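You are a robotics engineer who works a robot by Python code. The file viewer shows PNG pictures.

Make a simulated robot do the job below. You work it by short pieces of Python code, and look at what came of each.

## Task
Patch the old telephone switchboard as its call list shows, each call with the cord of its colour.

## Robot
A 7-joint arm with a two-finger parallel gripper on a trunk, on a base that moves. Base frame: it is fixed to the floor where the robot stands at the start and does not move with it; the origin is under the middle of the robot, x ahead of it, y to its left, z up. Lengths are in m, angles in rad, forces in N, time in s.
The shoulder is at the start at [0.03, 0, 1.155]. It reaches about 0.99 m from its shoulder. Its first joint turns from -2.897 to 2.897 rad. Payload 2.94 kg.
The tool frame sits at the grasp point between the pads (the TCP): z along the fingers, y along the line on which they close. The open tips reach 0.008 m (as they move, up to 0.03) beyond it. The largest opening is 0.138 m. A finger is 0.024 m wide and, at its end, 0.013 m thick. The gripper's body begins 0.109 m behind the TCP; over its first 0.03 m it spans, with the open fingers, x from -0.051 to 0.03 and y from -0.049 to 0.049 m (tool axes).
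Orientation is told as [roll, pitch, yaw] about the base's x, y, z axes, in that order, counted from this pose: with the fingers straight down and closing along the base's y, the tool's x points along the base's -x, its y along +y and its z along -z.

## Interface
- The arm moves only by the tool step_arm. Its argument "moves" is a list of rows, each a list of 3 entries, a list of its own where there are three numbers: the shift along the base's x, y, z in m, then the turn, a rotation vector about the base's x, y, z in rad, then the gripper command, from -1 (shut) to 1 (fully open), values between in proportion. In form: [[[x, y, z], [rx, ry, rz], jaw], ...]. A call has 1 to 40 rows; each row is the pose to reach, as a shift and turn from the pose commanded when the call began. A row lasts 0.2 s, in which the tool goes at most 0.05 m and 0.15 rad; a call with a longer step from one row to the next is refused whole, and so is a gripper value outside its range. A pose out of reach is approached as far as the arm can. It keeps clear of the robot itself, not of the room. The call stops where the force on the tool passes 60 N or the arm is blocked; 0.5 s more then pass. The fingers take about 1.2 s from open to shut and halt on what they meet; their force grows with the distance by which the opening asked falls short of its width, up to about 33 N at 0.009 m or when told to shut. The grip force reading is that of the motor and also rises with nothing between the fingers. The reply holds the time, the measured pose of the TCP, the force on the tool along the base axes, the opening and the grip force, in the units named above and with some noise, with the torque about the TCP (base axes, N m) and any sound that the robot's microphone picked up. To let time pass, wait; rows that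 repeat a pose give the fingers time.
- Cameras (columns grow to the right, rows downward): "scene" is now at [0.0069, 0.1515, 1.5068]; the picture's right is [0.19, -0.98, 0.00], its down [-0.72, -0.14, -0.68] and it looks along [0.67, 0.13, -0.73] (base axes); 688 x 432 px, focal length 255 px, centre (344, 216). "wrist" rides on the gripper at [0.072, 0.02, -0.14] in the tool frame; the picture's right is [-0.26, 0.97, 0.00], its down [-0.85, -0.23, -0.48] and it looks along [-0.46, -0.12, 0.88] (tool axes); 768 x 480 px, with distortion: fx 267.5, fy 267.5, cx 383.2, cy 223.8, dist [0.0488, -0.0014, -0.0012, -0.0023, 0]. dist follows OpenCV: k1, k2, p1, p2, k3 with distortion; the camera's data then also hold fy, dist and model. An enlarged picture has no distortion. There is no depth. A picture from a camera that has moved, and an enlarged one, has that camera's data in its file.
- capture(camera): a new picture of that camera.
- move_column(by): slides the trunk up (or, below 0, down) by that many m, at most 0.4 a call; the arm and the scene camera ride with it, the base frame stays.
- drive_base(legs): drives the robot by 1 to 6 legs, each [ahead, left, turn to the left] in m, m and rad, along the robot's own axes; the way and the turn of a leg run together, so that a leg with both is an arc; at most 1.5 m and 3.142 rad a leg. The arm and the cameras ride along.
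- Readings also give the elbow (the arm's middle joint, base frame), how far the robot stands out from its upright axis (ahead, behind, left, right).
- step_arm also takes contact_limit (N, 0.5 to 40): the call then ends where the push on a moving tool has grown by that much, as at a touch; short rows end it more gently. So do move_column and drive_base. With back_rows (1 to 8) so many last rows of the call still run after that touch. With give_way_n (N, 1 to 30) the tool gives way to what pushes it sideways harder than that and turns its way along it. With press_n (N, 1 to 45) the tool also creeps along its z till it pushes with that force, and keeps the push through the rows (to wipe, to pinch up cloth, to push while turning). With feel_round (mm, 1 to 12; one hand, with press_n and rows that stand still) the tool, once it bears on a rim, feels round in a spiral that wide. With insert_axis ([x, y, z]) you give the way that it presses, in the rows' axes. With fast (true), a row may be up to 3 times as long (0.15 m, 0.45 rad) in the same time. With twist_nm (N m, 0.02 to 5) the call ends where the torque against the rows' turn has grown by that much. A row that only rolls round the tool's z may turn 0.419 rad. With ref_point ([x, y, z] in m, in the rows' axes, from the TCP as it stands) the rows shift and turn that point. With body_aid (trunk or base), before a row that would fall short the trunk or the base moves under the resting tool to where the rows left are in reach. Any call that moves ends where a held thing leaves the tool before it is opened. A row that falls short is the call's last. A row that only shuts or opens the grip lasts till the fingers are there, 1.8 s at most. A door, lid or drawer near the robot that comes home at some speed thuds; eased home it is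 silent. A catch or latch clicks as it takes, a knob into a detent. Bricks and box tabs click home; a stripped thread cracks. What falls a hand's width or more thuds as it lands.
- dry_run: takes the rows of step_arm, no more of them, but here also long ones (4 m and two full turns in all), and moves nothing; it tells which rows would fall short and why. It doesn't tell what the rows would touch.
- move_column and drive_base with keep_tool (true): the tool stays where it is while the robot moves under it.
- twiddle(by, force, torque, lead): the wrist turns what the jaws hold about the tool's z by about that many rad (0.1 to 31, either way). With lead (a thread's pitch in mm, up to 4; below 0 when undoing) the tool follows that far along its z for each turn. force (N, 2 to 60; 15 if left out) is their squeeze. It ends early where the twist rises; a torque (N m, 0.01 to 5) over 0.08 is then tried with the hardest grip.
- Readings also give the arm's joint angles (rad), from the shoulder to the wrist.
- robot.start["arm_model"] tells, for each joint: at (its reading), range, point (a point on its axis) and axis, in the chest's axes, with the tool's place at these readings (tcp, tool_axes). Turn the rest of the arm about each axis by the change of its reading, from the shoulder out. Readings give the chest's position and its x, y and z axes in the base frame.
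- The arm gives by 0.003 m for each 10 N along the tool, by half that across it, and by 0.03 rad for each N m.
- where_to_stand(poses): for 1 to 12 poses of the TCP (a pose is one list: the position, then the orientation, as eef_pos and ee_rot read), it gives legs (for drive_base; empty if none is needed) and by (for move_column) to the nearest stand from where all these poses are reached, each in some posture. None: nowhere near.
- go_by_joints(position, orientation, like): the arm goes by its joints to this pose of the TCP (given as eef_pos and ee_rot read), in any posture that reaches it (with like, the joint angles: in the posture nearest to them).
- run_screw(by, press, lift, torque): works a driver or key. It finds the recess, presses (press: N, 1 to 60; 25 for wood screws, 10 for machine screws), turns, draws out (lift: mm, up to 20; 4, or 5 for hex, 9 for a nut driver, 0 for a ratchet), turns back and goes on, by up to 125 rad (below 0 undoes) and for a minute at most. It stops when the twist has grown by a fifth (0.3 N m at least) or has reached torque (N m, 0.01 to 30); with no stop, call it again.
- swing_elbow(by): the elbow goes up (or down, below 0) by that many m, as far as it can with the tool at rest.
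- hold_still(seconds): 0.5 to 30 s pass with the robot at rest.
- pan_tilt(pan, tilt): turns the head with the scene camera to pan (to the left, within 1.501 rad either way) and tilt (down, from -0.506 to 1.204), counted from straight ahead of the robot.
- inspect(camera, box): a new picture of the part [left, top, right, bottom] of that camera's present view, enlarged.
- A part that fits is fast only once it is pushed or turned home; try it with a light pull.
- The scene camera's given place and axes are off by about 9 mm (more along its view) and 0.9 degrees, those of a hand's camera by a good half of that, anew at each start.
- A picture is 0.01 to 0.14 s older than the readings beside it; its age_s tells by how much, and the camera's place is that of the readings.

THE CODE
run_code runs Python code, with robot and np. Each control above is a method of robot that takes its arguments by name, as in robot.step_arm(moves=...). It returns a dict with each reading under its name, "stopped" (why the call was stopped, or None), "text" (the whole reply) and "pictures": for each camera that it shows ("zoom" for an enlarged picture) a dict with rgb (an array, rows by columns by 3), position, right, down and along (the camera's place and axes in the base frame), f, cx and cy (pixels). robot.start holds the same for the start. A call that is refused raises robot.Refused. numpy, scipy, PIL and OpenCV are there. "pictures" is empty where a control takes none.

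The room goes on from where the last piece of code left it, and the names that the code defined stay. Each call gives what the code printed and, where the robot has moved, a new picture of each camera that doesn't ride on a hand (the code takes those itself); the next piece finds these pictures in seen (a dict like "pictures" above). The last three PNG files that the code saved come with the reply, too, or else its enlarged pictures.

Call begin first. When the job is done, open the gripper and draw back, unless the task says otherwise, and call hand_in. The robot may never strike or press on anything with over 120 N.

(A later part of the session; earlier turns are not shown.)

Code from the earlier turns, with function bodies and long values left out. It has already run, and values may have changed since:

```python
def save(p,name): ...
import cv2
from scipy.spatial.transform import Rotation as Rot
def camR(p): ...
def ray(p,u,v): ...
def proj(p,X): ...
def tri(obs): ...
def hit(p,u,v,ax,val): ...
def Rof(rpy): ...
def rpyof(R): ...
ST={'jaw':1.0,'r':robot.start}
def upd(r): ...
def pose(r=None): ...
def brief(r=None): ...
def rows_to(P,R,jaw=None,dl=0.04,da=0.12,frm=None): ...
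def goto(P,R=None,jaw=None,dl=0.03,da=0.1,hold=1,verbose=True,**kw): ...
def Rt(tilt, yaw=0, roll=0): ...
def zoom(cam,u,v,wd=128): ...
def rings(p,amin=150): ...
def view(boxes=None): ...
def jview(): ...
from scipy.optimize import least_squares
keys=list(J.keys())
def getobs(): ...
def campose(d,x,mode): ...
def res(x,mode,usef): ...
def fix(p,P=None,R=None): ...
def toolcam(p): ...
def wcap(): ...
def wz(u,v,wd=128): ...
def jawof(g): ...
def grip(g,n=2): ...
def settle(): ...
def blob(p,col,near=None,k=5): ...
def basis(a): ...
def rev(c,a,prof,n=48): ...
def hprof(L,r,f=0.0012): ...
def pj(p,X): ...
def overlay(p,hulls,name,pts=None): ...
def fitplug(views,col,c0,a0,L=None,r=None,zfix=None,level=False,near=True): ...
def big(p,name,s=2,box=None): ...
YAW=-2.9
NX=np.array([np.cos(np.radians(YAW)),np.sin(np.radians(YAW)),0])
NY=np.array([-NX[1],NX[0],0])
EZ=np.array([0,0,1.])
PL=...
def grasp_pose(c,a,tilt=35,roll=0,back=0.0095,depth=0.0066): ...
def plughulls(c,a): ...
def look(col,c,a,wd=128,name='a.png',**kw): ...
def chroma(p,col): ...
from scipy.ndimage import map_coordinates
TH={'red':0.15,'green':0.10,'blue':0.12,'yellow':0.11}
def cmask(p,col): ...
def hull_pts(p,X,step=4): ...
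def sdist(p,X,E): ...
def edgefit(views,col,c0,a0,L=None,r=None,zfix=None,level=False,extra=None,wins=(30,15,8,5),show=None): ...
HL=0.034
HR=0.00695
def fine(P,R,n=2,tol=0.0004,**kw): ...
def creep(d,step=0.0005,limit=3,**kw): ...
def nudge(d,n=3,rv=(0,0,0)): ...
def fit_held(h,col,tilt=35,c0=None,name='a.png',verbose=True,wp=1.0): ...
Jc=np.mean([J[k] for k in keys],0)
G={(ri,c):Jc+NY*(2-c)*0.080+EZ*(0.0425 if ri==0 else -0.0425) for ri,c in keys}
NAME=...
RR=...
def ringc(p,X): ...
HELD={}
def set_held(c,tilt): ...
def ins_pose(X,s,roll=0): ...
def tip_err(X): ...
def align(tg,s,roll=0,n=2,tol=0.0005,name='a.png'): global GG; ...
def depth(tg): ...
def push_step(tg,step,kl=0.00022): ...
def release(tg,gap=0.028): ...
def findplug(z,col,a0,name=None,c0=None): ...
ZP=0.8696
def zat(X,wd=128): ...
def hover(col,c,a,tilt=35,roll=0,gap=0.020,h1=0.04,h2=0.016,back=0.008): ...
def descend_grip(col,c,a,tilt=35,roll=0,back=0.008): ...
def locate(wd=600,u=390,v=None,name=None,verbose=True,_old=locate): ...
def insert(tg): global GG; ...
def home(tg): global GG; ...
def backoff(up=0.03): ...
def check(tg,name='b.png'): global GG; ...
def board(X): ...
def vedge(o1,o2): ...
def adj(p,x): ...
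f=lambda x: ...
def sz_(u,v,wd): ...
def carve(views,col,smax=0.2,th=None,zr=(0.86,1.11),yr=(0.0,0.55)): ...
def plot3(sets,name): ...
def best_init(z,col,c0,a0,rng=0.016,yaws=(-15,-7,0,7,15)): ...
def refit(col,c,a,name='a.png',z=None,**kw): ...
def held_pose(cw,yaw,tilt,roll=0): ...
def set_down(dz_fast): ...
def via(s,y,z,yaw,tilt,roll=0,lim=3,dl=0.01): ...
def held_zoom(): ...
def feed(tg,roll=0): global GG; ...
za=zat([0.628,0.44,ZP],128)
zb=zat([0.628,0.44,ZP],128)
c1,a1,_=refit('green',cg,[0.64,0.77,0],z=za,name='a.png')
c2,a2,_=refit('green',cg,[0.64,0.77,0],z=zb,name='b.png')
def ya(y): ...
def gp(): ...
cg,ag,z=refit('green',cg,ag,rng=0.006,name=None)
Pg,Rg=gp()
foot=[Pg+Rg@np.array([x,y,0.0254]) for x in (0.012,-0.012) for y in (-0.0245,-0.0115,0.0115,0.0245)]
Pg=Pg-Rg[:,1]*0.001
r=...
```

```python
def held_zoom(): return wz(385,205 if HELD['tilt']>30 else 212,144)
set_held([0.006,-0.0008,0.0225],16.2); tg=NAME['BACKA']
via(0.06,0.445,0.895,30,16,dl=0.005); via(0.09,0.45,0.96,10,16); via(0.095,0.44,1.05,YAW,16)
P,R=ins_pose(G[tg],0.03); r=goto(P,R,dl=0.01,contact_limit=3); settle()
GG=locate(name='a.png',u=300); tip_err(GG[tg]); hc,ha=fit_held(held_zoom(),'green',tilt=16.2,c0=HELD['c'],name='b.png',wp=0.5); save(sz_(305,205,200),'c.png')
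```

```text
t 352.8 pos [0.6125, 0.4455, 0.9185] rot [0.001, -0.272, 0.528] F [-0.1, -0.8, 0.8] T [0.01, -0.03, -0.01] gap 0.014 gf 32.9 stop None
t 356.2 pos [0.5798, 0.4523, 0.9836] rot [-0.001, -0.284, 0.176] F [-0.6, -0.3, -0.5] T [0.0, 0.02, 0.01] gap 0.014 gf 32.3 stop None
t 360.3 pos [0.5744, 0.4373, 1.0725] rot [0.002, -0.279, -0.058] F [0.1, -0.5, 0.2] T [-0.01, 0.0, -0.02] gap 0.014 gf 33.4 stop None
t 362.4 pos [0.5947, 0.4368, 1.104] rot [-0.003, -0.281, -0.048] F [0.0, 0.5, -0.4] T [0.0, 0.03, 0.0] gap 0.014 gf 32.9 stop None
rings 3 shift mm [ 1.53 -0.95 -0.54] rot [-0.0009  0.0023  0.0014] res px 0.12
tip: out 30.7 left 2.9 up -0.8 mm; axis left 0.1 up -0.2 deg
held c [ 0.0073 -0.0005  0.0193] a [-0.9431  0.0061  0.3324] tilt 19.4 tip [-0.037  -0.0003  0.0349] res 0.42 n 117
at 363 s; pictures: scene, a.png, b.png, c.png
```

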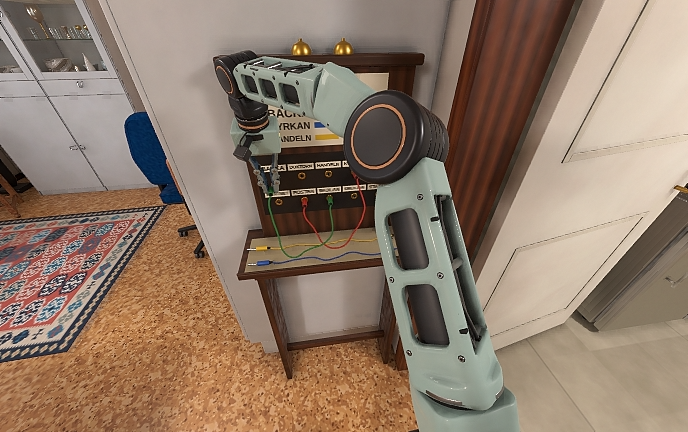

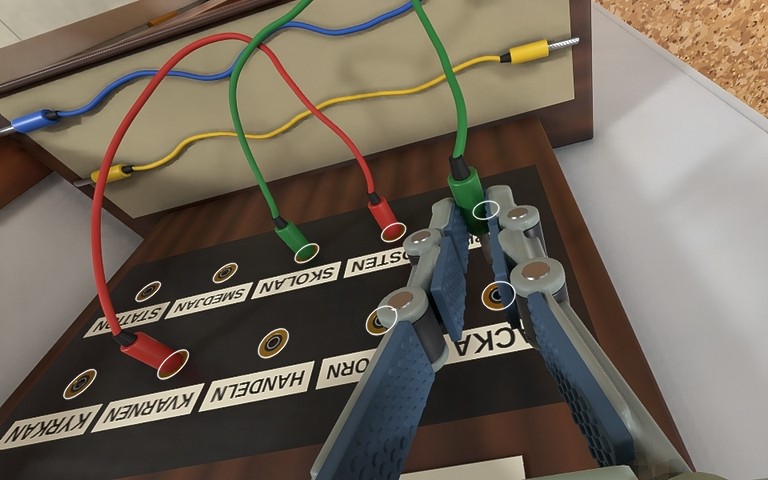

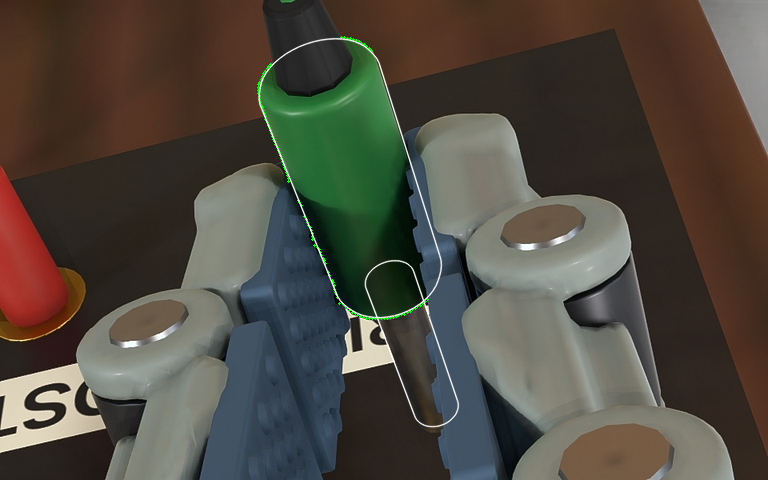

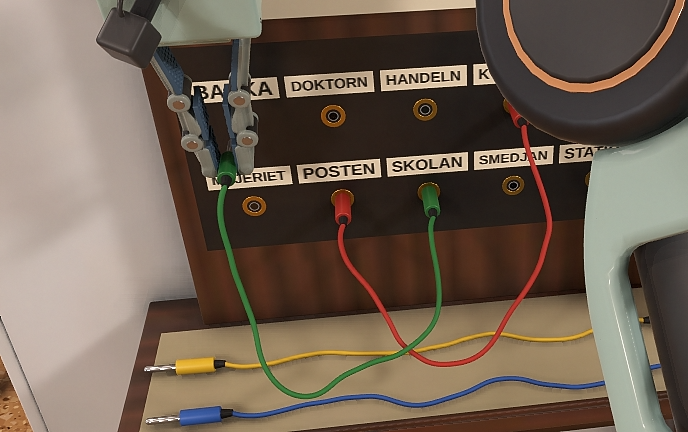

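```python
def locate(wd=None,u=None,v=None,name=None,verbose=True):
    w=fix(ST['w']); uvs=proj(w,np.array([G[k] for k in keys])); tip=pose()[0]
    dist=np.array([np.linalg.norm(G[k]-tip) for k in keys]); sel=uvs[(dist<0.21)&(uvs[:,0]>0)&(uvs[:,0]<768)&(uvs[:,1]>0)&(uvs[:,1]<430)]
    lo=sel.min(0)-28; hi=sel.max(0)+28; wd=min(640,max(hi[0]-lo[0],(hi[1]-lo[1])*1.6)); z=wz(*((lo+hi)/2),wd)
    im=cv2.GaussianBlur(z['rgb'].astype(np.float32),(0,0),0.6); sc=(im[...,0]+im[...,1])/2-im[...,2]
    hsv=cv2.cvtColor(z['rgb'],cv2.COLOR_RGB2HSV).astype(np.float32)
    def T(x,X): return Jc+Rot.from_rotvec(x[3:]).apply(X-Jc)+x[:3]
    t=np.linspace(0,2*np.pi,64,endpoint=False); circ=RR*(np.outer(np.cos(t),NY)+np.outer(np.sin(t),EZ)); tan=-np.outer(np.sin(t),NY)+np.outer(np.cos(t),EZ)
    X0=np.vstack([G[k]+circ for k in keys]); C0=np.repeat([G[k] for k in keys],64,0); T0=np.tile(tan,(10,1)); ID=np.repeat(np.arange(10),64)
    front=((X0-z['position'])@z['along'])>0.04; X0,C0,T0,ID=X0[front],C0[front],T0[front],ID[front]
    x=np.zeros(6); det=rings(z,60)
    for win in (9,6,3,2):
        P=pj(z,T(x,X0)); Tn=pj(z,T(x,X0+T0*1e-4))-P; N=np.c_[Tn[:,1],-Tn[:,0]]; N/=np.linalg.norm(N,axis=1)[:,None]; N*=np.sign(((P-pj(z,T(x,C0)))*N).sum(1))[:,None]
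        s=np.arange(-win-1,win+1.01,0.25); Gd=P[:,None]+N[:,None]*s[None,:,None]; pr=map_coordinates(sc,[Gd[...,1],Gd[...,0]],order=1,mode='nearest')
        g=pr[:,:-8]-pr[:,8:]; k=g.argmax(1); E=P+N*s[4:-4][k][:,None]
        smp=lambda A,Q: map_coordinates(A,[Q[:,1],Q[:,0]],order=0,mode='nearest')
        Qi=E-2.0*N; Qo=E+2.5*N
        ok=(g.max(1)>18)&(smp(hsv[...,0],Qi)>=12)&(smp(hsv[...,0],Qi)<=28)&(smp(hsv[...,1],Qi)>110)&(smp(sc,Qo)<22)&(smp(sc,Qo)>-6)&(smp(hsv[...,2],Qo)<85)&(E[:,0]>4)&(E[:,0]<763)&(E[:,1]>4)&(E[:,1]<475)&(k>0)&(k<g.shape[1]-1)
        def f(x): return np.r_[((pj(z,T(x,X0[ok]))-E[ok])*N[ok]).sum(1)/1.0,x[:3]/0.003,x[3:]/0.003]
        so=least_squares(f,x,x_scale=[.001]*3+[.003]*3,loss='soft_l1',f_scale=0.7); x=so.x
    GG={k:T(x,G[k]) for k in keys}
    if verbose: print('edges',np.bincount(ID[ok],minlength=10),'shift mm',(x[:3]*1000).round(2),'rot',x[3:],'res px %.2f'%np.median(np.abs(so.fun[:-6])))
    if name: overlay(z,[rev(GG[k],NX,[(0,RR)]) for k in keys if (GG[k]-z['position'])@z['along']>0.04],name)
    return GG
GG=locate(name='a.png'); tip_err(GG[tg])
def show_held(name='b.png'): overlay(toolcam(held_zoom()),plughulls(HELD['c'],HELD['a']),name)
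show_held()
```

```text
edges [33 30 64  0  0  0 46 48 36  0] shift mm [ 1.68 -0.85 -0.46] rot [-0.0034  0.0013 -0.0002] res px 0.26
tip: out 31.1 left 2.7 up -0.5 mm; axis left 0.1 up -0.2 deg
at 363 s; pictures: a.png, b.png
```

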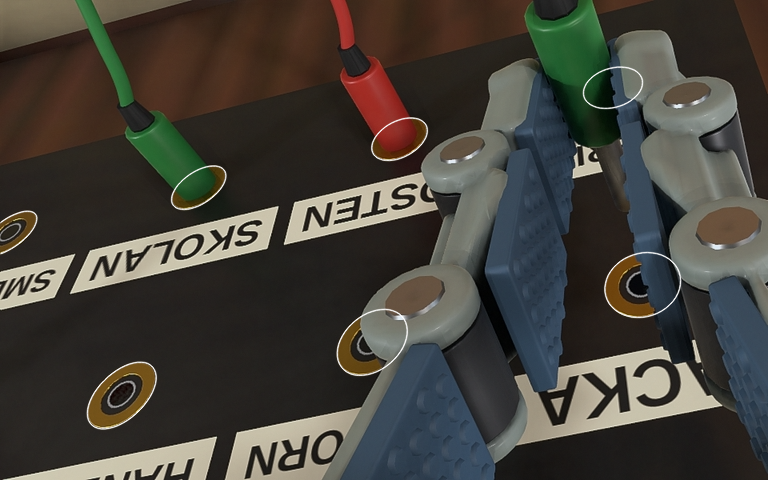

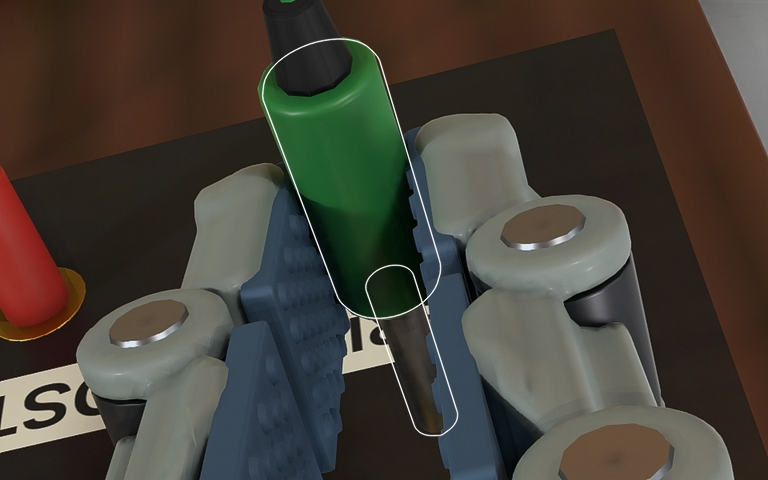

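```python
HELD['tip'][1]+=0.0003
dd=feed(tg)
if dd>0.004:
    for i in range(8):
        f=push_step(tg,0.0025)
        if depth(tg)>0.018 or f>8: break
    GG=locate(); tip_err(GG[tg]); save(held_zoom(),'c.png')
```

```text
edges [25 59 63  0  0 25 47 48 35  0] shift mm [ 1.66  0.45 -0.77] rot [0.0004 0.0021 0.0002] res px 0.26
tip: out 5.0 left -0.4 up 0.6 mm; axis left 0.0 up 0.1 deg
tip: out 5.0 left -0.4 up 0.6 mm; axis left 0.0 up 0.1 deg
pos [0.622, 0.4325, 1.104] meanF [-0.1, -0.03, 0.14] T [0.0, 0.0, 0.01] gap 0.014 None
edges [27 64 64  0  0 33 45 48 31  0] shift mm [ 0.45 -0.89 -1.68] rot [0.0004 0.002  0.0001] res px 0.25
tip: out 2.2 left 0.3 up 0.5 mm; axis left 0.0 up 0.1 deg
pos [0.622, 0.4325, 1.104] meanF [0.03, 0.23, -0.5] T [-0.01, -0.02, -0.01] gap 0.014 None
edges [27 64 64  0  0 33 48 48 31  0] shift mm [ 0.45 -0.88 -1.67] rot [0.0003 0.0021 0.0002] res px 0.26
tip: out 2.2 left 0.3 up 0.5 mm; axis left 0.0 up 0.1 deg
pos [0.6242, 0.4322, 1.1042] meanF [0.12, 0.1, -0.1] T [0.03, 0.01, 0.03] gap 0.014 None
edges [25 64 64  0  0 35 45 48 34  0] shift mm [ 1.84 -0.03 -0.4 ] rot [0.0004 0.0022 0.0003] res px 0.26
tip: out 1.3 left -0.8 up -0.5 mm; axis left 0.0 up 0.1 deg
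depth 1.0 Fax -0.1 Fleft 0.1 Fup -0.5 gap 0.0140 [0.0, -0.03, 0.02] None []
depth 2.1 Fax -0.1 Fleft -0.2 Fup -0.1 gap 0.0140 [-0.04, 0.05, 0.01] None []
depth 2.6 Fax 0.3 Fleft -0.0 Fup 0.5 gap 0.0140 [0.02, -0.01, -0.02] None []
depth 3.9 Fax 1.4 Fleft -0.1 Fup 0.3 gap 0.0140 [-0.04, 0.0, 0.03] None []
depth 5.7 Fax 1.0 Fleft -0.0 Fup 1.8 gap 0.0140 [0.05, -0.06, 0.01] None []
depth 9.0 Fax 0.2 Fleft 0.0 Fup -0.0 gap 0.0140 [-0.01, -0.02, -0.03] None []
edges [27 64 64  0  0 40 48 48 38  0] shift mm [ 2.95  0.57 -0.86] rot [ 0.0004  0.0025 -0.0006] res px 0.26
tip: out -7.8 left -0.0 up -0.1 mm; axis left -0.0 up 0.1 deg
depth 8.1 Fax 0.4 Fleft -0.9 Fup 0.4 gap 0.0140 [-0.03, 0.0, -0.02] None []
depth 11.3 Fax 2.6 Fleft -0.5 Fup 0.7 gap 0.0140 [-0.02, 0.03, -0.02] None []
depth 13.3 Fax 3.6 Fleft -1.0 Fup 1.0 gap 0.0140 [-0.02, -0.02, -0.07] None []
depth 15.1 Fax 2.6 Fleft -0.4 Fup -0.2 gap 0.0140 [0.01, 0.05, -0.06] None []
depth 17.1 Fax 4.2 Fleft -0.6 Fup -0.3 gap 0.0140 [-0.02, 0.09, -0.03] None []
depth 16.5 Fax 7.8 Fleft -1.4 Fup -0.5 gap 0.0140 [-0.04, 0.19, -0.03] None []
depth 18.5 Fax 10.6 Fleft -1.0 Fup 0.0 gap 0.0140 [-0.04, 0.14, -0.1] None []
edges [12 64 63  0  0 43 46 48 34  0] shift mm [1.24 0.22 0.08] rot [-0.0004  0.0027 -0.0008] res px 0.25
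tip: out -20.1 left 0.0 up 0.1 mm; axis left -0.1 up -0.4 deg
at 385 s; pictures: scene, a.png, b.png, c.png
```

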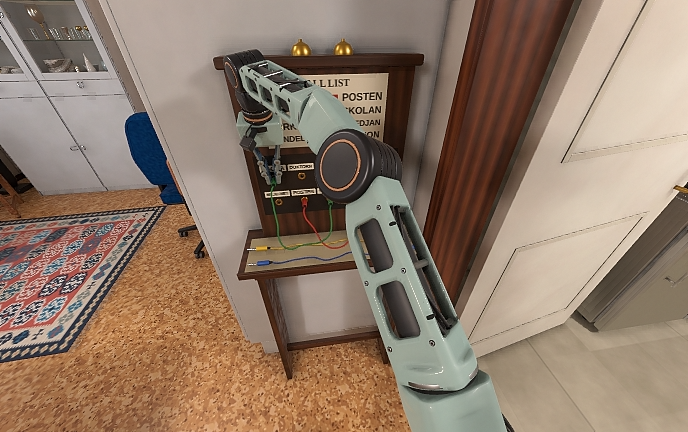

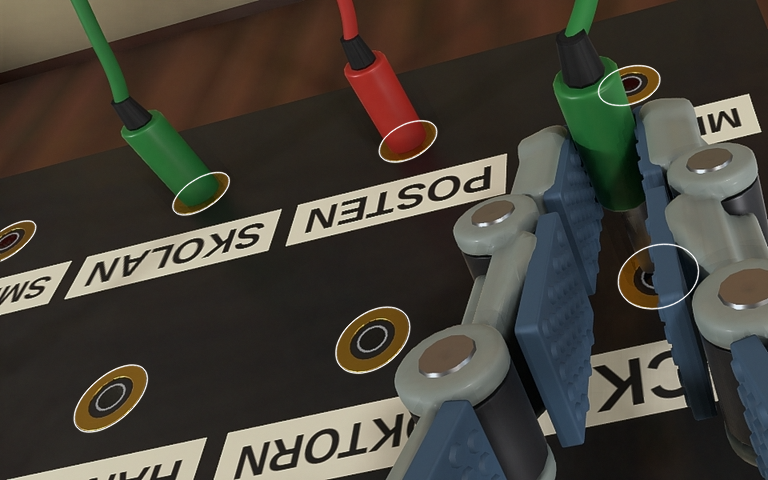

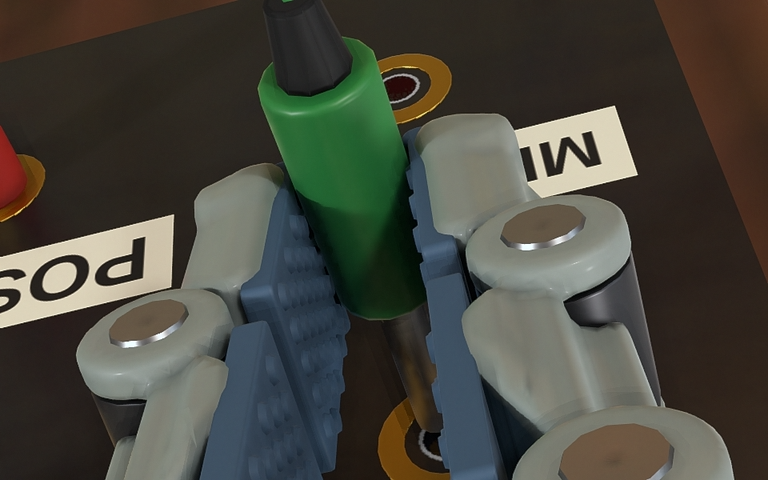

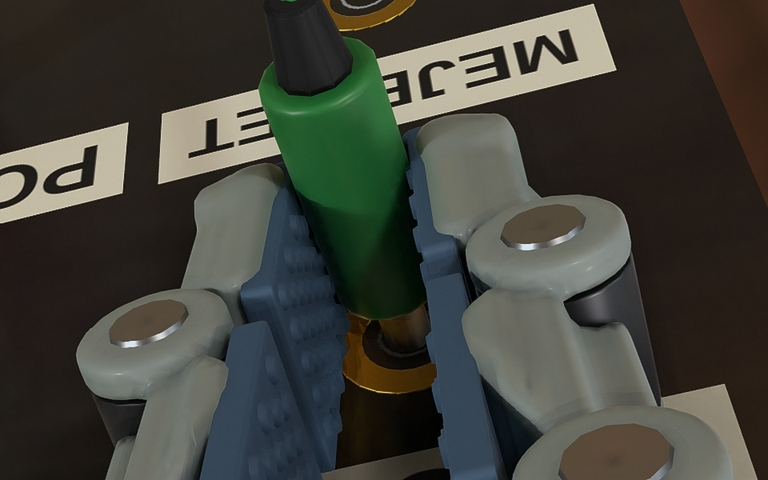

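```python
def regrasp_in_jack(tg,tilt=30,roll=0):
    global GG
    dep=depth(tg); release(tg,0.020); GG=locate()
    cw=GG[tg]+NX*(dep-0.047)
    Pg,Rg=grasp_pose(cw,NX,tilt,roll,back=0.012,depth=0.0085)
    r=goto(Pg,Rg,dl=0.002,da=0.03,contact_limit=3); settle(); GG=locate()
    if r['stopped']: raise Exception('stopped')
    cw=GG[tg]+NX*(dep-0.047); P,R=pose(); ct=R.T@(cw-P); print('in tool',ct)
    if abs(ct[1]+0.0006)>0.0006: nudge(R[:,1]*(ct[1]+0.0006)); GG=locate(); cw=GG[tg]+NX*(dep-0.047); P,R=pose(); ct=R.T@(cw-P); print('in tool',ct)
    set_held(ct,tilt); show_held('b.png'); grip(0,3); r=settle(); print(r['mean force']); GG=locate(); tip_err(GG[tg])
regrasp_in_jack(tg)
dd=home(tg)
```

```text
depth 20.1 Fax 3.6 Fleft 0.8 Fup 1.7 gap 0.0140 [0.04, 0.01, 0.0] None []
depth 20.2 Fax 2.4 Fleft 0.2 Fup 0.3 gap 0.0140 [-0.01, 0.03, -0.03] None []
depth 20.2 Fax 2.7 Fleft -0.1 Fup 0.1 gap 0.0140 [0.03, 0.02, 0.0] None []
depth 20.2 Fax -2.1 Fleft 1.5 Fup -0.6 gap 0.0140 [0.01, -0.03, 0.06] None []
t 390.0 pos [0.6444, 0.4297, 1.1053] rot [-0.001, -0.289, -0.05] F [0.6, -0.3, -0.3] T [-0.01, -0.02, 0.01] gap 0.0196 gf 0.1 stop None
edges [30 64 63  0  0 39 46 47 28  0] shift mm [ 1.38 -1.05  0.42] rot [-0.0028  0.0011 -0.0014] res px 0.26
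t 392.8 pos [0.6327, 0.4328, 1.1008] rot [0.0, -0.518, -0.049] F [-0.4, 0.0, -0.7] T [0.01, -0.02, -0.05] gap 0.0196 gf 0.1 stop None
edges [30 64 64  0  0 49 46 48 22  0] shift mm [ 1.91 -1.05 -0.33] rot [-0.0022  0.0028  0.0012] res px 0.26
in tool [-0.002  -0.0018  0.0237]
pos [0.6311, 0.4321, 1.1004] meanF [0.5, 0.31, -0.08] T [0.01, -0.01, 0.01] gap 0.0196 None
edges [30 64 64  0  0 50 45 48 18  0] shift mm [ 0.34 -0.83 -0.7 ] rot [-0.0022  0.0027  0.0012] res px 0.27
in tool [-0.0021 -0.0007  0.0237]
t 395.7 pos [0.6311, 0.4321, 1.1003] rot [0.0, -0.518, -0.049] F [0.2, -0.9, -0.5] T [-0.02, -0.02, -0.02] gap 0.014 gf 33.0 stop None
[-0.04, 0.43, -0.17]
edges [13 64 64  0  0 49 46 47 18  0] shift mm [ 0.37 -0.9  -0.75] rot [-0.0018  0.003   0.0013] res px 0.26
tip: out -20.1 left 0.2 up -0.4 mm; axis left 0.1 up -0.3 deg
depth 20.2 Fax 3.6 Fleft 1.0 Fup -0.3 gap 0.0140 [0.01, 0.09, 0.04] None []
depth 22.0 Fax 10.1 Fleft -0.2 Fup 0.7 gap 0.0140 [0.02, 0.15, -0.04] None []
depth 25.2 Fax 8.0 Fleft 0.6 Fup 0.7 gap 0.0140 [0.01, 0.09, 0.02] None []
depth 29.3 Fax 7.7 Fleft -0.1 Fup -0.3 gap 0.0140 [-0.03, 0.21, -0.03] None []
depth 31.8 Fax 7.9 Fleft 0.1 Fup -0.1 gap 0.0140 [0.01, 0.17, -0.02] None ['heard: snap']
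depth 31.5 Fax 9.8 Fleft 0.8 Fup -0.1 gap 0.0140 [0.04, 0.23, 0.04] None []
depth 31.6 Fax 14.8 Fleft -0.9 Fup 0.2 gap 0.0140 [0.05, 0.25, 0.0] None []
edges [11 64 63  0  0 48 45 48 19  0] shift mm [ 0.81 -0.85  0.1 ] rot [-0.001   0.0036  0.0015] res px 0.26
tip: out -31.1 left 0.1 up -0.7 mm; axis left 0.1 up -1.1 deg
at 404 s; pictures: scene, b.png, c.png
```

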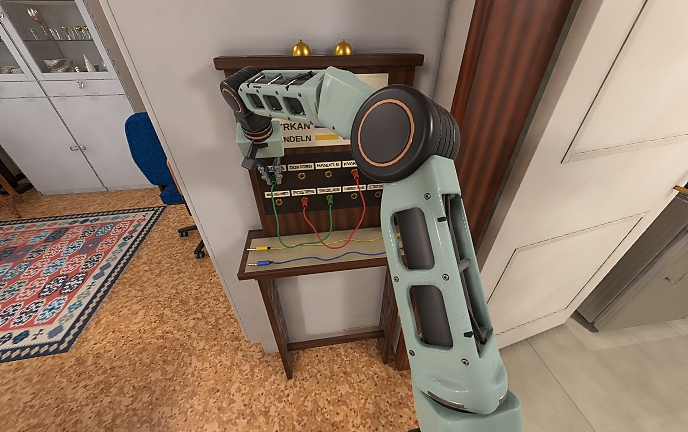

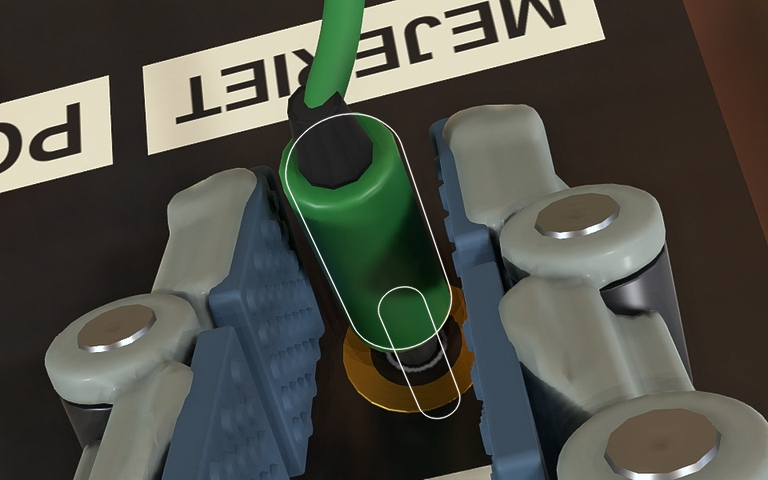

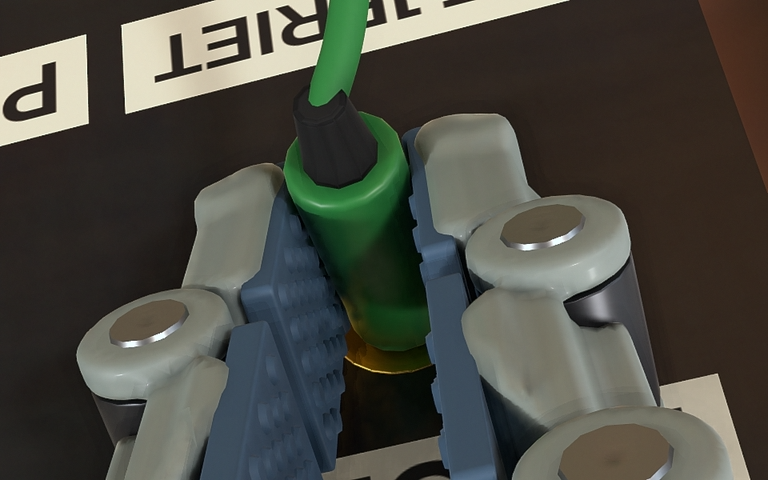

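```python
release(tg,0.026); backoff(); check(tg,'b.png')
goto([0.47,0.50,1.12],Rt(28,-15),dl=0.015); settle(); v1=wcap()
goto([0.44,0.30,1.12],Rt(28,10),dl=0.015); settle(); v2=wcap()
goto([0.42,0.12,1.12],Rt(28,20),dl=0.015); settle(); v3=wcap(); sz=sz_(320,215,200); save(sz,'c.png')
def carve2(views,col,need):
    g=np.stack(np.meshgrid(np.arange(0.0,0.24,0.003),np.arange(0,0.56,0.003),np.arange(0.80,1.11,0.003),indexing='ij'),-1).reshape(-1,3)
    X=Jc+np.outer(-g[:,0],NX)+np.outer(g[:,1]-Jc[1],NY); X[:,2]=g[:,2]; cnt=np.zeros(len(X),int)
    for p in views:
        ch=chroma(p,col); m=ch>TH[col]
        if col=='red': m&=(p['rgb'][...,0]>75)&(chroma(p,'yellow')<0.07)&(ch>0.22)
        if col=='blue': m&=(p['rgb'][...,2]>100)&(ch>0.2)
        if col=='yellow': m&=(chroma(p,'red')<0.14)&(ch>0.16)&(p['rgb'][...,0]>110)
        if col=='green': m&=(chroma(p,'blue')<0.09)
        m=cv2.dilate(m.astype(np.uint8),np.ones((2,2),np.uint8))
        c=(X-p['position'])@camR(p); x=c[:,0]/c[:,2]; y=c[:,1]/c[:,2]
        if 'dist' in p:
            k1,k2,p1,p2,_=p['dist']; r2=x*x+y*y; rad=1+k1*r2+k2*r2*r2; x,y=x*rad+2*p1*x*y+p2*(r2+2*x*x),y*rad+p1*(r2+2*y*y)+2*p2*x*y
        u=np.round(p['cx']+p['f']*x).astype(int); v=np.round(p['cy']+p['f']*y).astype(int); ok=(c[:,2]>0.02)&(u>=0)&(v>=0)&(u<m.shape[1])&(v<m.shape[0])
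        cnt[ok]+=m[v[ok],u[ok]]
    return X[cnt>=need]
COL={'red':(255,0,0),'green':(0,160,0),'blue':(0,0,255),'yellow':(220,190,0)}
LOOPS={c:carve2([v1,v2,v3,sz],c,3) for c in ('red','green')}
plot3([(X,COL[c]) for c,X in LOOPS.items()],'a.png')
```

```text
depth 31.1 Fax 6.8 Fleft -0.0 Fup -0.1 gap 0.0140 [0.01, 0.21, -0.02] None []
depth 31.1 Fax -0.0 Fleft 2.1 Fup -0.0 gap 0.0140 [0.06, -0.04, 0.07] None []
t 407.9 pos [0.6413, 0.4291, 1.1008] rot [0.001, -0.518, -0.049] F [0.0, -0.3, -0.3] T [-0.02, -0.03, 0.01] gap 0.0257 gf 0.1 stop None
t 409.9 pos [0.6216, 0.4286, 1.1271] rot [0.0, -0.519, -0.048] F [0.5, -0.4, -0.7] T [-0.01, 0.01, -0.01] gap 0.0257 gf 0.1 stop None
t 411.1 pos [0.5723, 0.4347, 1.1382] rot [0.0, -0.521, -0.046] F [0.1, -0.3, 0.5] T [-0.01, -0.01, -0.01] gap 0.0257 gf 0.0 stop None
edges [28 25 64  0  0 50 46 47 24  0] shift mm [0.81 0.1  0.59] rot [-0.003   0.0024 -0.0026] res px 0.26
t 413.8 pos [0.4687, 0.4989, 1.1195] rot [-0.001, -0.49, -0.258] F [-0.8, -0.1, -0.6] T [-0.03, -0.02, -0.03] gap 0.0257 gf 0.1 stop None
t 418.8 pos [0.4418, 0.2993, 1.1188] rot [0.006, -0.496, 0.169] F [0.6, -0.8, -0.6] T [0.04, 0.0, -0.03] gap 0.0257 gf 0.1 stop None
t 422.3 pos [0.4181, 0.1183, 1.1208] rot [0.0, -0.489, 0.352] F [0.6, 0.4, 0.3] T [0.02, 0.01, 0.02] gap 0.0257 gf 0.2 stop None
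at 423 s; pictures: scene, b.png, c.png, a.png
```

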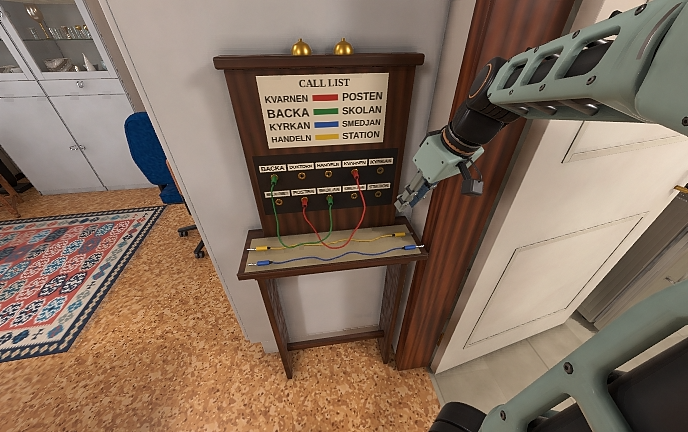

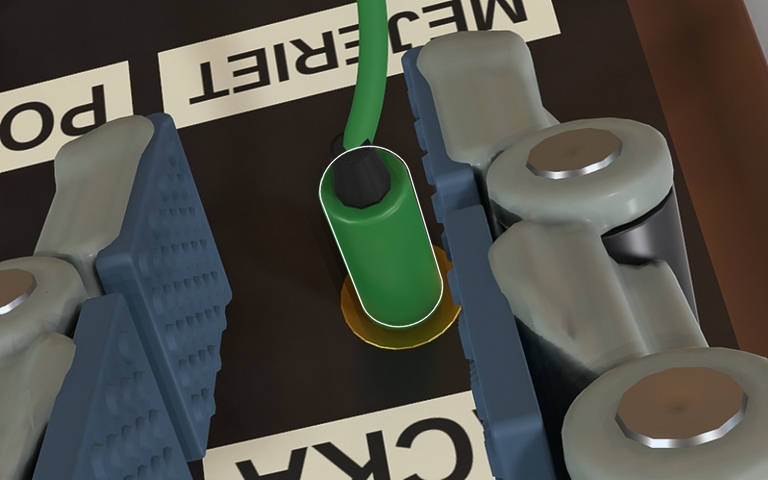

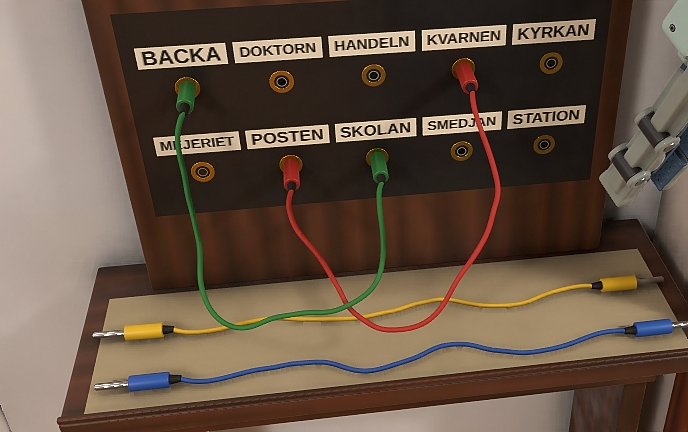

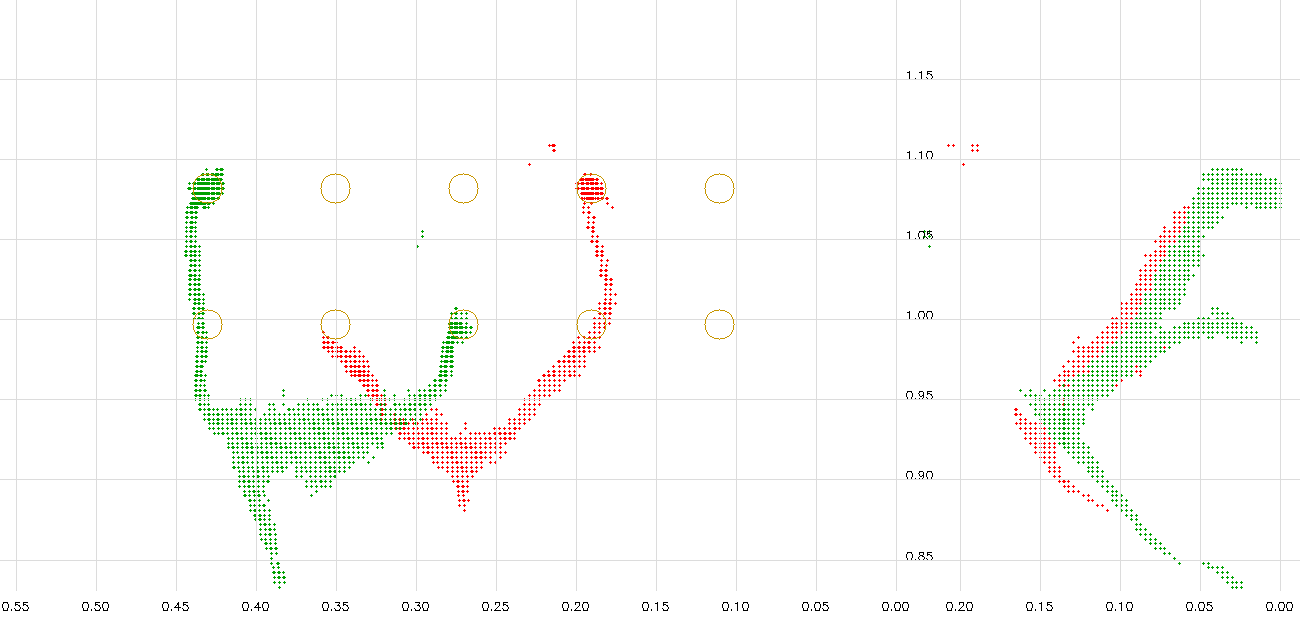

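```python
cb=np.r_[PL['blue','L'],ZP]; ab=NY
def gpm(c,a,mis,tilt,back,off=0.0):
    yaw=np.degrees(np.arctan2(a[1],a[0]))+mis
    cc=c+a*(0.0115-back)   # finger centre on the plug's axis
    Pg,Rg=grasp_pose(cc,ya(yaw),tilt,0,back=0.0115); return Pg+Rg[:,1]*off,Rg
goto([0.44,0.42,1.08],Rt(22,40),dl=0.025); grip(0.021)
Pg,Rg=gpm(cb,ab,-10,22,0.011,-0.001)
goto(Pg+[-0.04,0.03,0.08],Rg,dl=0.015,da=0.07); r=goto(Pg+[-0.012,0.012,0.035],Rg,dl=0.008,contact_limit=3); settle()
cb,ab,z=refit('blue',cb,ab,rng=0.008,name=None); Pg,Rg=gpm(cb,ab,-10,22,0.011,-0.001)
def footp(Pg,Rg,g): return [Pg+Rg@np.array([x,y,0.0254]) for x in (0.012,-0.012) for y in (-g/2-0.013,-g/2,g/2,g/2+0.013)]
overlay(z,plughulls(cb,ab),'a.png',footp(Pg,Rg,0.021)); save(sz_(285,220,150),'b.png'); save(wcap(),'c.png'); print(ST['r']['joint angles'],ST['r']['elbow'])
```

```text
t 425.8 pos [0.4395, 0.4224, 1.0814] rot [-0.006, -0.383, 0.701] F [0.2, 0.2, 0.5] T [0.02, 0.01, 0.0] gap 0.0257 gf 0.1 stop None
t 426.6 pos [0.4396, 0.4225, 1.0813] rot [-0.006, -0.383, 0.701] F [-0.7, 0.7, 0.1] T [0.01, 0.0, -0.02] gap 0.0208 gf 0.1 stop None
t 429.5 pos [0.5023, 0.5142, 0.9702] rot [0.009, -0.378, 1.336] F [-0.3, 0.1, -0.3] T [0.01, 0.02, -0.01] gap 0.0208 gf 0.0 stop None
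t 432.0 pos [0.5344, 0.4959, 0.928] rot [0.002, -0.386, 1.349] F [0.4, -0.7, 0.3] T [-0.03, 0.0, 0.0] gap 0.0208 gf 0.0 stop None
blue c [0.5445 0.4953 0.8696] yaw 87.0 from panel 0.1299 res 0.90
[-0.501, 0.611, -0.276, 1.525, 0.635, 0.925, -1.429] [0.1998, 0.3338, 1.3314]
at 433 s; pictures: scene, a.png, b.png, c.png
```

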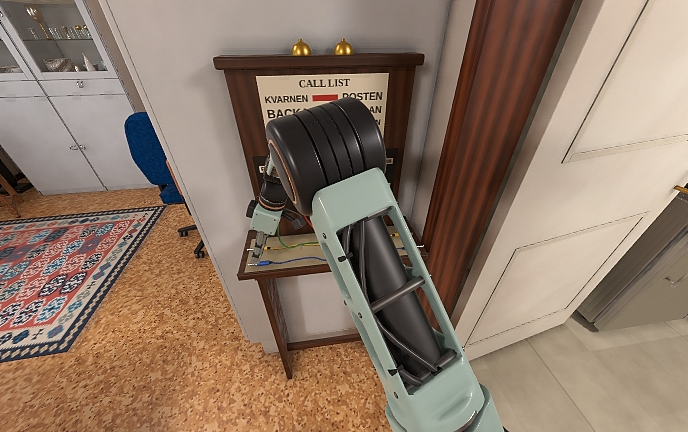

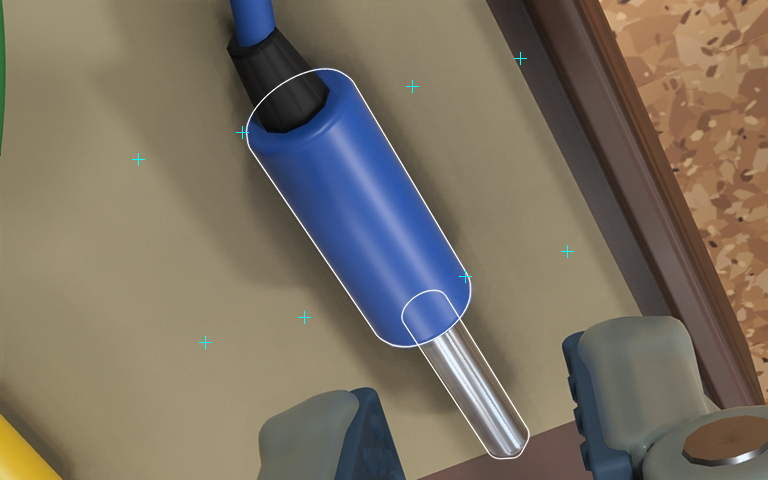

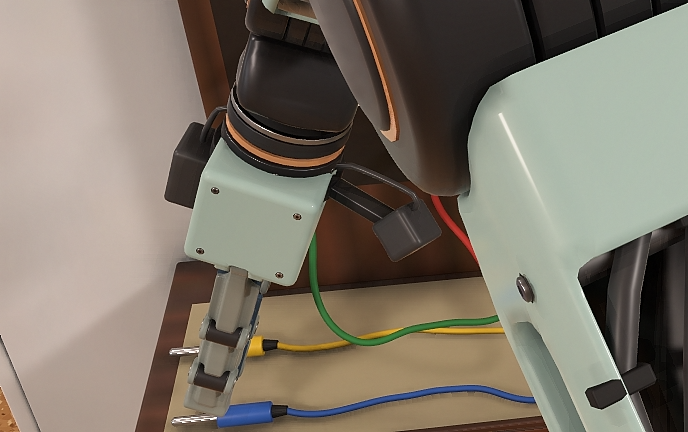

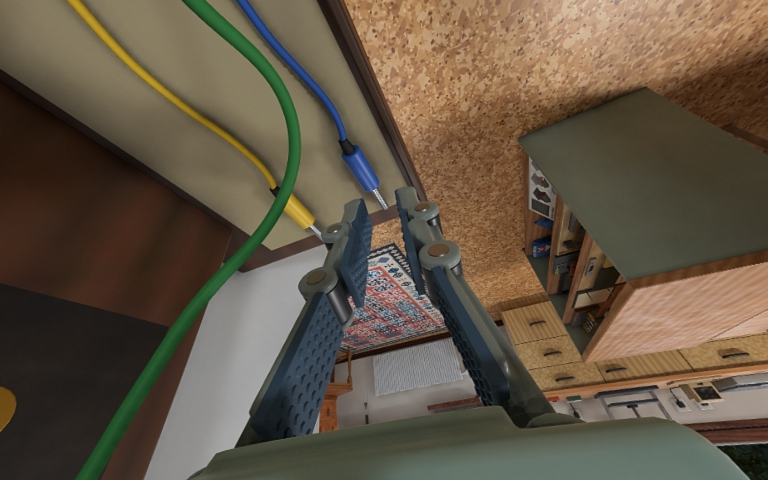

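```python
def mis_pick(col,c,a,mis,tilt,back,off,gap):
    Pg,Rg=gpm(c,a,mis,tilt,back,off); r=goto(Pg+[0,0,0.016],Rg,dl=0.003,da=0.03,contact_limit=3); settle()
    if r['stopped']: raise Exception('stopped')
    c,a,z=refit(col,c,a,rng=0.004,name=None); Pg,Rg=gpm(c,a,mis,tilt,back,off); overlay(z,plughulls(c,a),'a.png',footp(Pg,Rg,gap))
    r=creep(Pg+[0,0,0.003]-pose()[0],step=0.001,limit=2.5)
    if not r['stopped']: r=creep([0,0,-0.007],step=0.0004,limit=2.5)
    r=settle(); print((pose()[0]-Pg)*1e3,r['mean force'])
    if pose()[0][2]-Pg[2]>0.003: save(held_zoom(),'b.png'); raise Exception('high')
    nudge([0,0,0.0005]); grip(0.016); grip(0,3); r=settle(); print(r['mean force'])
    HELD['tilt']=tilt; P,R=pose(); ct=R.T@(c-P); print('prior',ct)
    return ct,fit_held(held_zoom(),col,tilt=tilt,c0=ct*[1,0,1],name='b.png')
ct,(hc,ha)=mis_pick('blue',cb,ab,-10,22,0.011,-0.0003,0.021); save(sz_(285,220,150),'c.png')
```

```text
t 434.8 pos [0.5426, 0.487, 0.9068] rot [0.0, -0.386, 1.349] F [0.3, 0.7, 0.0] T [-0.02, 0.0, 0.01] gap 0.0208 gf 0.1 stop None
blue c [0.5446 0.4957 0.8696] yaw 87.4 from panel 0.1297 res 0.86
t 438.4 pos [0.5412, 0.4841, 0.8939] rot [0.0, -0.386, 1.349] F [-0.3, 0.0, 0.7] T [0.02, 0.02, 0.0] gap 0.0208 gf 0.1 stop None
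t 440.5 pos [0.541, 0.4856, 0.8908] rot [0.0, -0.386, 1.349] F [0.0, -0.2, 0.2] T [-0.01, 0.01, 0.02] gap 0.0208 gf 0.1 stop stopped in row 8: the force on the tool changed by as much as was asked; the commanded pose now lies on the row's line, as far along as the tool got
[-0.4491 -0.4657 -0.1457] [0.4, -0.1, 0.25]
pos [0.5403, 0.4849, 0.8913] meanF [0.04, 0.15, -0.07] T [0.03, 0.0, 0.01] gap 0.0208 None
t 442.9 pos [0.5403, 0.4848, 0.8913] rot [0.0, -0.386, 1.349] F [-0.1, -0.7, -0.8] T [0.03, 0.03, 0.0] gap 0.0156 gf 0.2 stop None
t 444.3 pos [0.5403, 0.4848, 0.8912] rot [0.0, -0.386, 1.349] F [0.4, 0.7, -0.8] T [0.02, 0.01, 0.0] gap 0.0139 gf 33.1 stop None
[-0.2, -0.07, 0.31]
prior [-0.0025 -0.0018  0.0243]
held c [-0.0016 -0.0006  0.0256] a [-0.9362  0.0203  0.351 ] tilt 20.6 tip [-0.0456  0.0003  0.0421] res 0.05 n 68
at 445 s; pictures: scene, a.png, b.png, c.png
```

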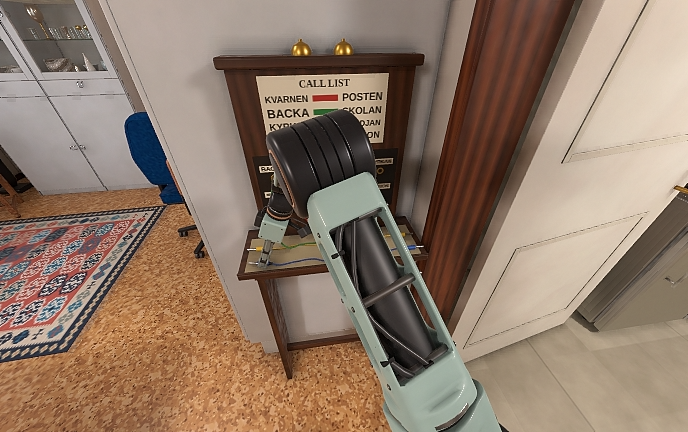

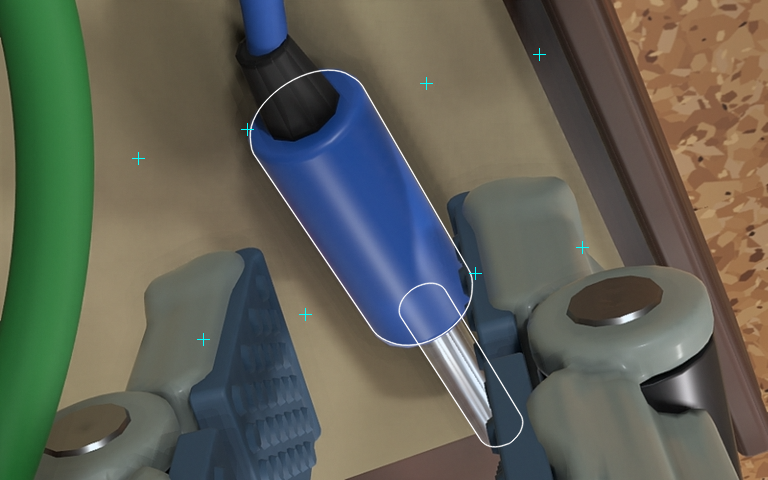

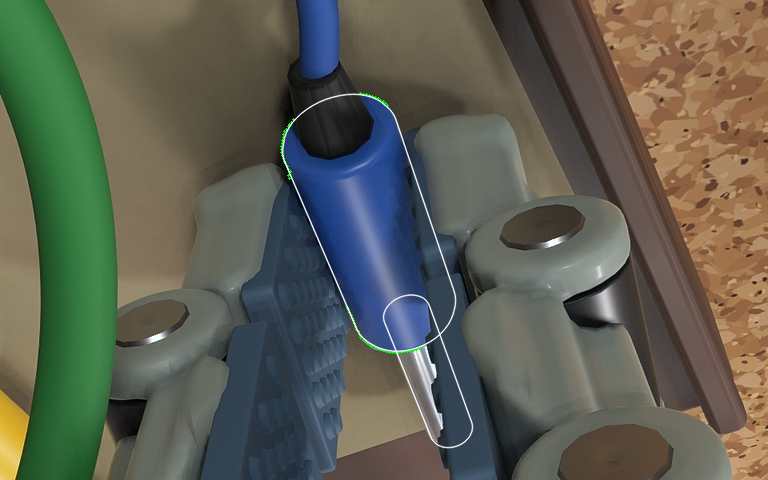

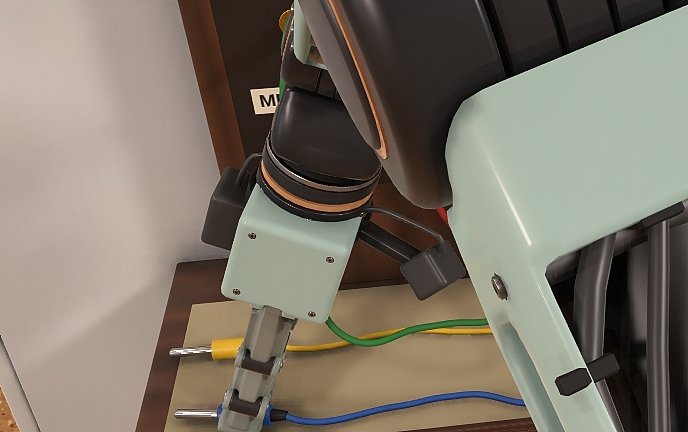

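```python
set_held([-0.002,-0.0007,0.025],22); tg=NAME['SMEDJAN']
via(0.135,0.49,0.895,77,22,dl=0.005); via(0.19,0.47,0.905,60,22); via(0.215,0.42,0.95,20,22); via(0.21,0.34,1.02,YAW,22); settle()
save(sz_(335,235,220),'a.png'); save(wcap(),'b.png'); print(ST['r']['joint angles'],ST['r']['elbow']); show_held('c.png')
```

```text
t 446.6 pos [0.5369, 0.4803, 0.9188] rot [-0.002, -0.382, 1.342] F [0.2, 0.5, 0.1] T [0.03, 0.04, -0.01] gap 0.0139 gf 32.7 stop None
t 449.8 pos [0.478, 0.4599, 0.9282] rot [-0.003, -0.388, 1.045] F [0.5, -0.1, -0.2] T [0.01, 0.03, 0.03] gap 0.0139 gf 32.7 stop None
t 453.2 pos [0.4443, 0.4156, 0.9726] rot [-0.001, -0.386, 0.352] F [-1.1, -0.1, -0.4] T [0.01, -0.02, 0.03] gap 0.0139 gf 32.9 stop None
t 457.9 pos [0.4448, 0.3433, 1.0409] rot [0.004, -0.384, -0.049] F [-0.9, -0.5, 0.1] T [0.0, -0.03, -0.01] gap 0.0139 gf 32.7 stop None
[-1.199, 0.03, -0.897, 1.998, -0.148, 0.766, 0.44] [0.0259, 0.2531, 1.4141]
at 458 s; pictures: scene, a.png, b.png, c.png
```

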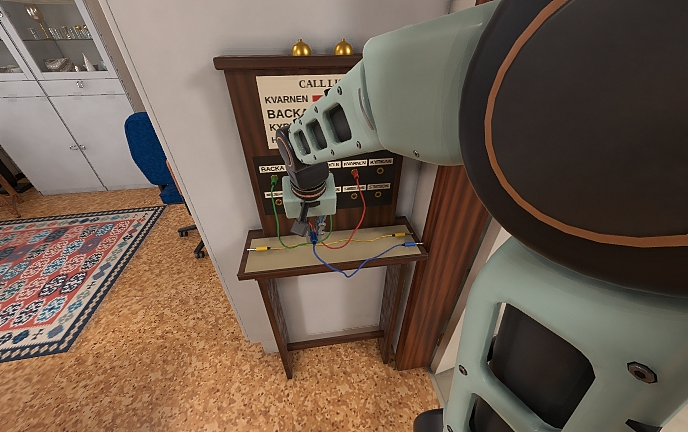

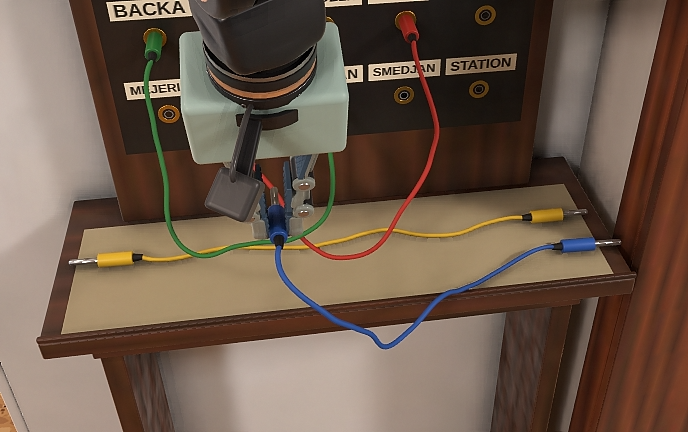

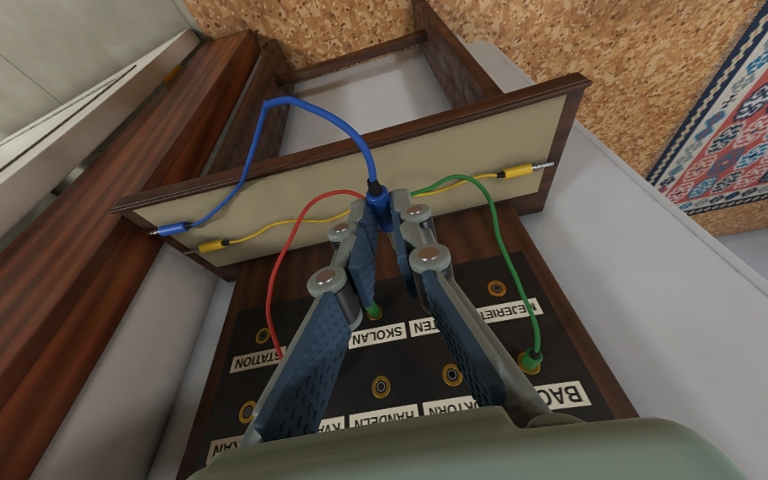

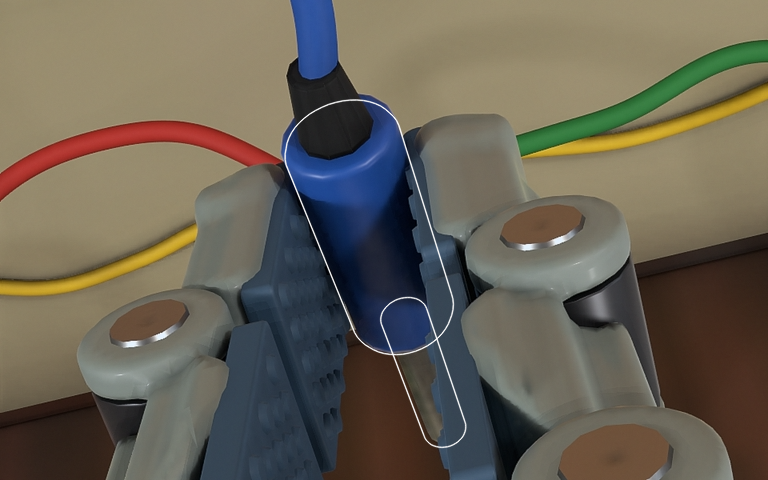

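```python
P,R=ins_pose(G[tg],0.0,-40); print(robot.dry_run(moves=rows_to(P,R))['text'])
via(0.17,0.24,1.04,YAW,22,-40); via(0.065,0.232,1.035,YAW,22,-40); settle()
GG=locate(name='a.png'); tip_err(GG[tg]); hc,ha=fit_held(held_zoom(),'blue',tilt=22,c0=HELD['c'],name='b.png'); save(sz_(355,220,190),'c.png'); print(ST['r']['joint angles'],ST['r']['elbow'])
```

```text
every row is in reach
t 462.8 pos [0.4815, 0.256, 1.0583] rot [-0.737, -0.292, 0.197] F [-1.1, -0.6, -0.8] T [0.04, 0.0, 0.02] gap 0.0139 gf 33.3 stop None
t 467.3 pos [0.5846, 0.2473, 1.05] rot [-0.737, -0.288, 0.204] F [-0.4, -0.2, 0.0] T [0.02, 0.01, -0.02] gap 0.0139 gf 32.9 stop None
edges [ 0 13 64  0 64  0 46 40  0 47] shift mm [ 0.52  1.01 -1.64] rot [ 0.0022  0.0099 -0.0033] res px 0.26
tip: out 18.8 left 37.5 up 38.2 mm; axis left 0.2 up -0.1 deg
held c [-0.0001 -0.0003  0.022 ] a [-0.9246  0.0183  0.3805] tilt 22.4 tip [-0.0436  0.0006  0.0399] res 0.30 n 67
[-0.918, 0.628, -0.848, 1.503, -0.351, 0.974, 0.304] [0.1486, 0.3959, 1.3304]
at 468 s; pictures: scene, a.png, b.png, c.png
```

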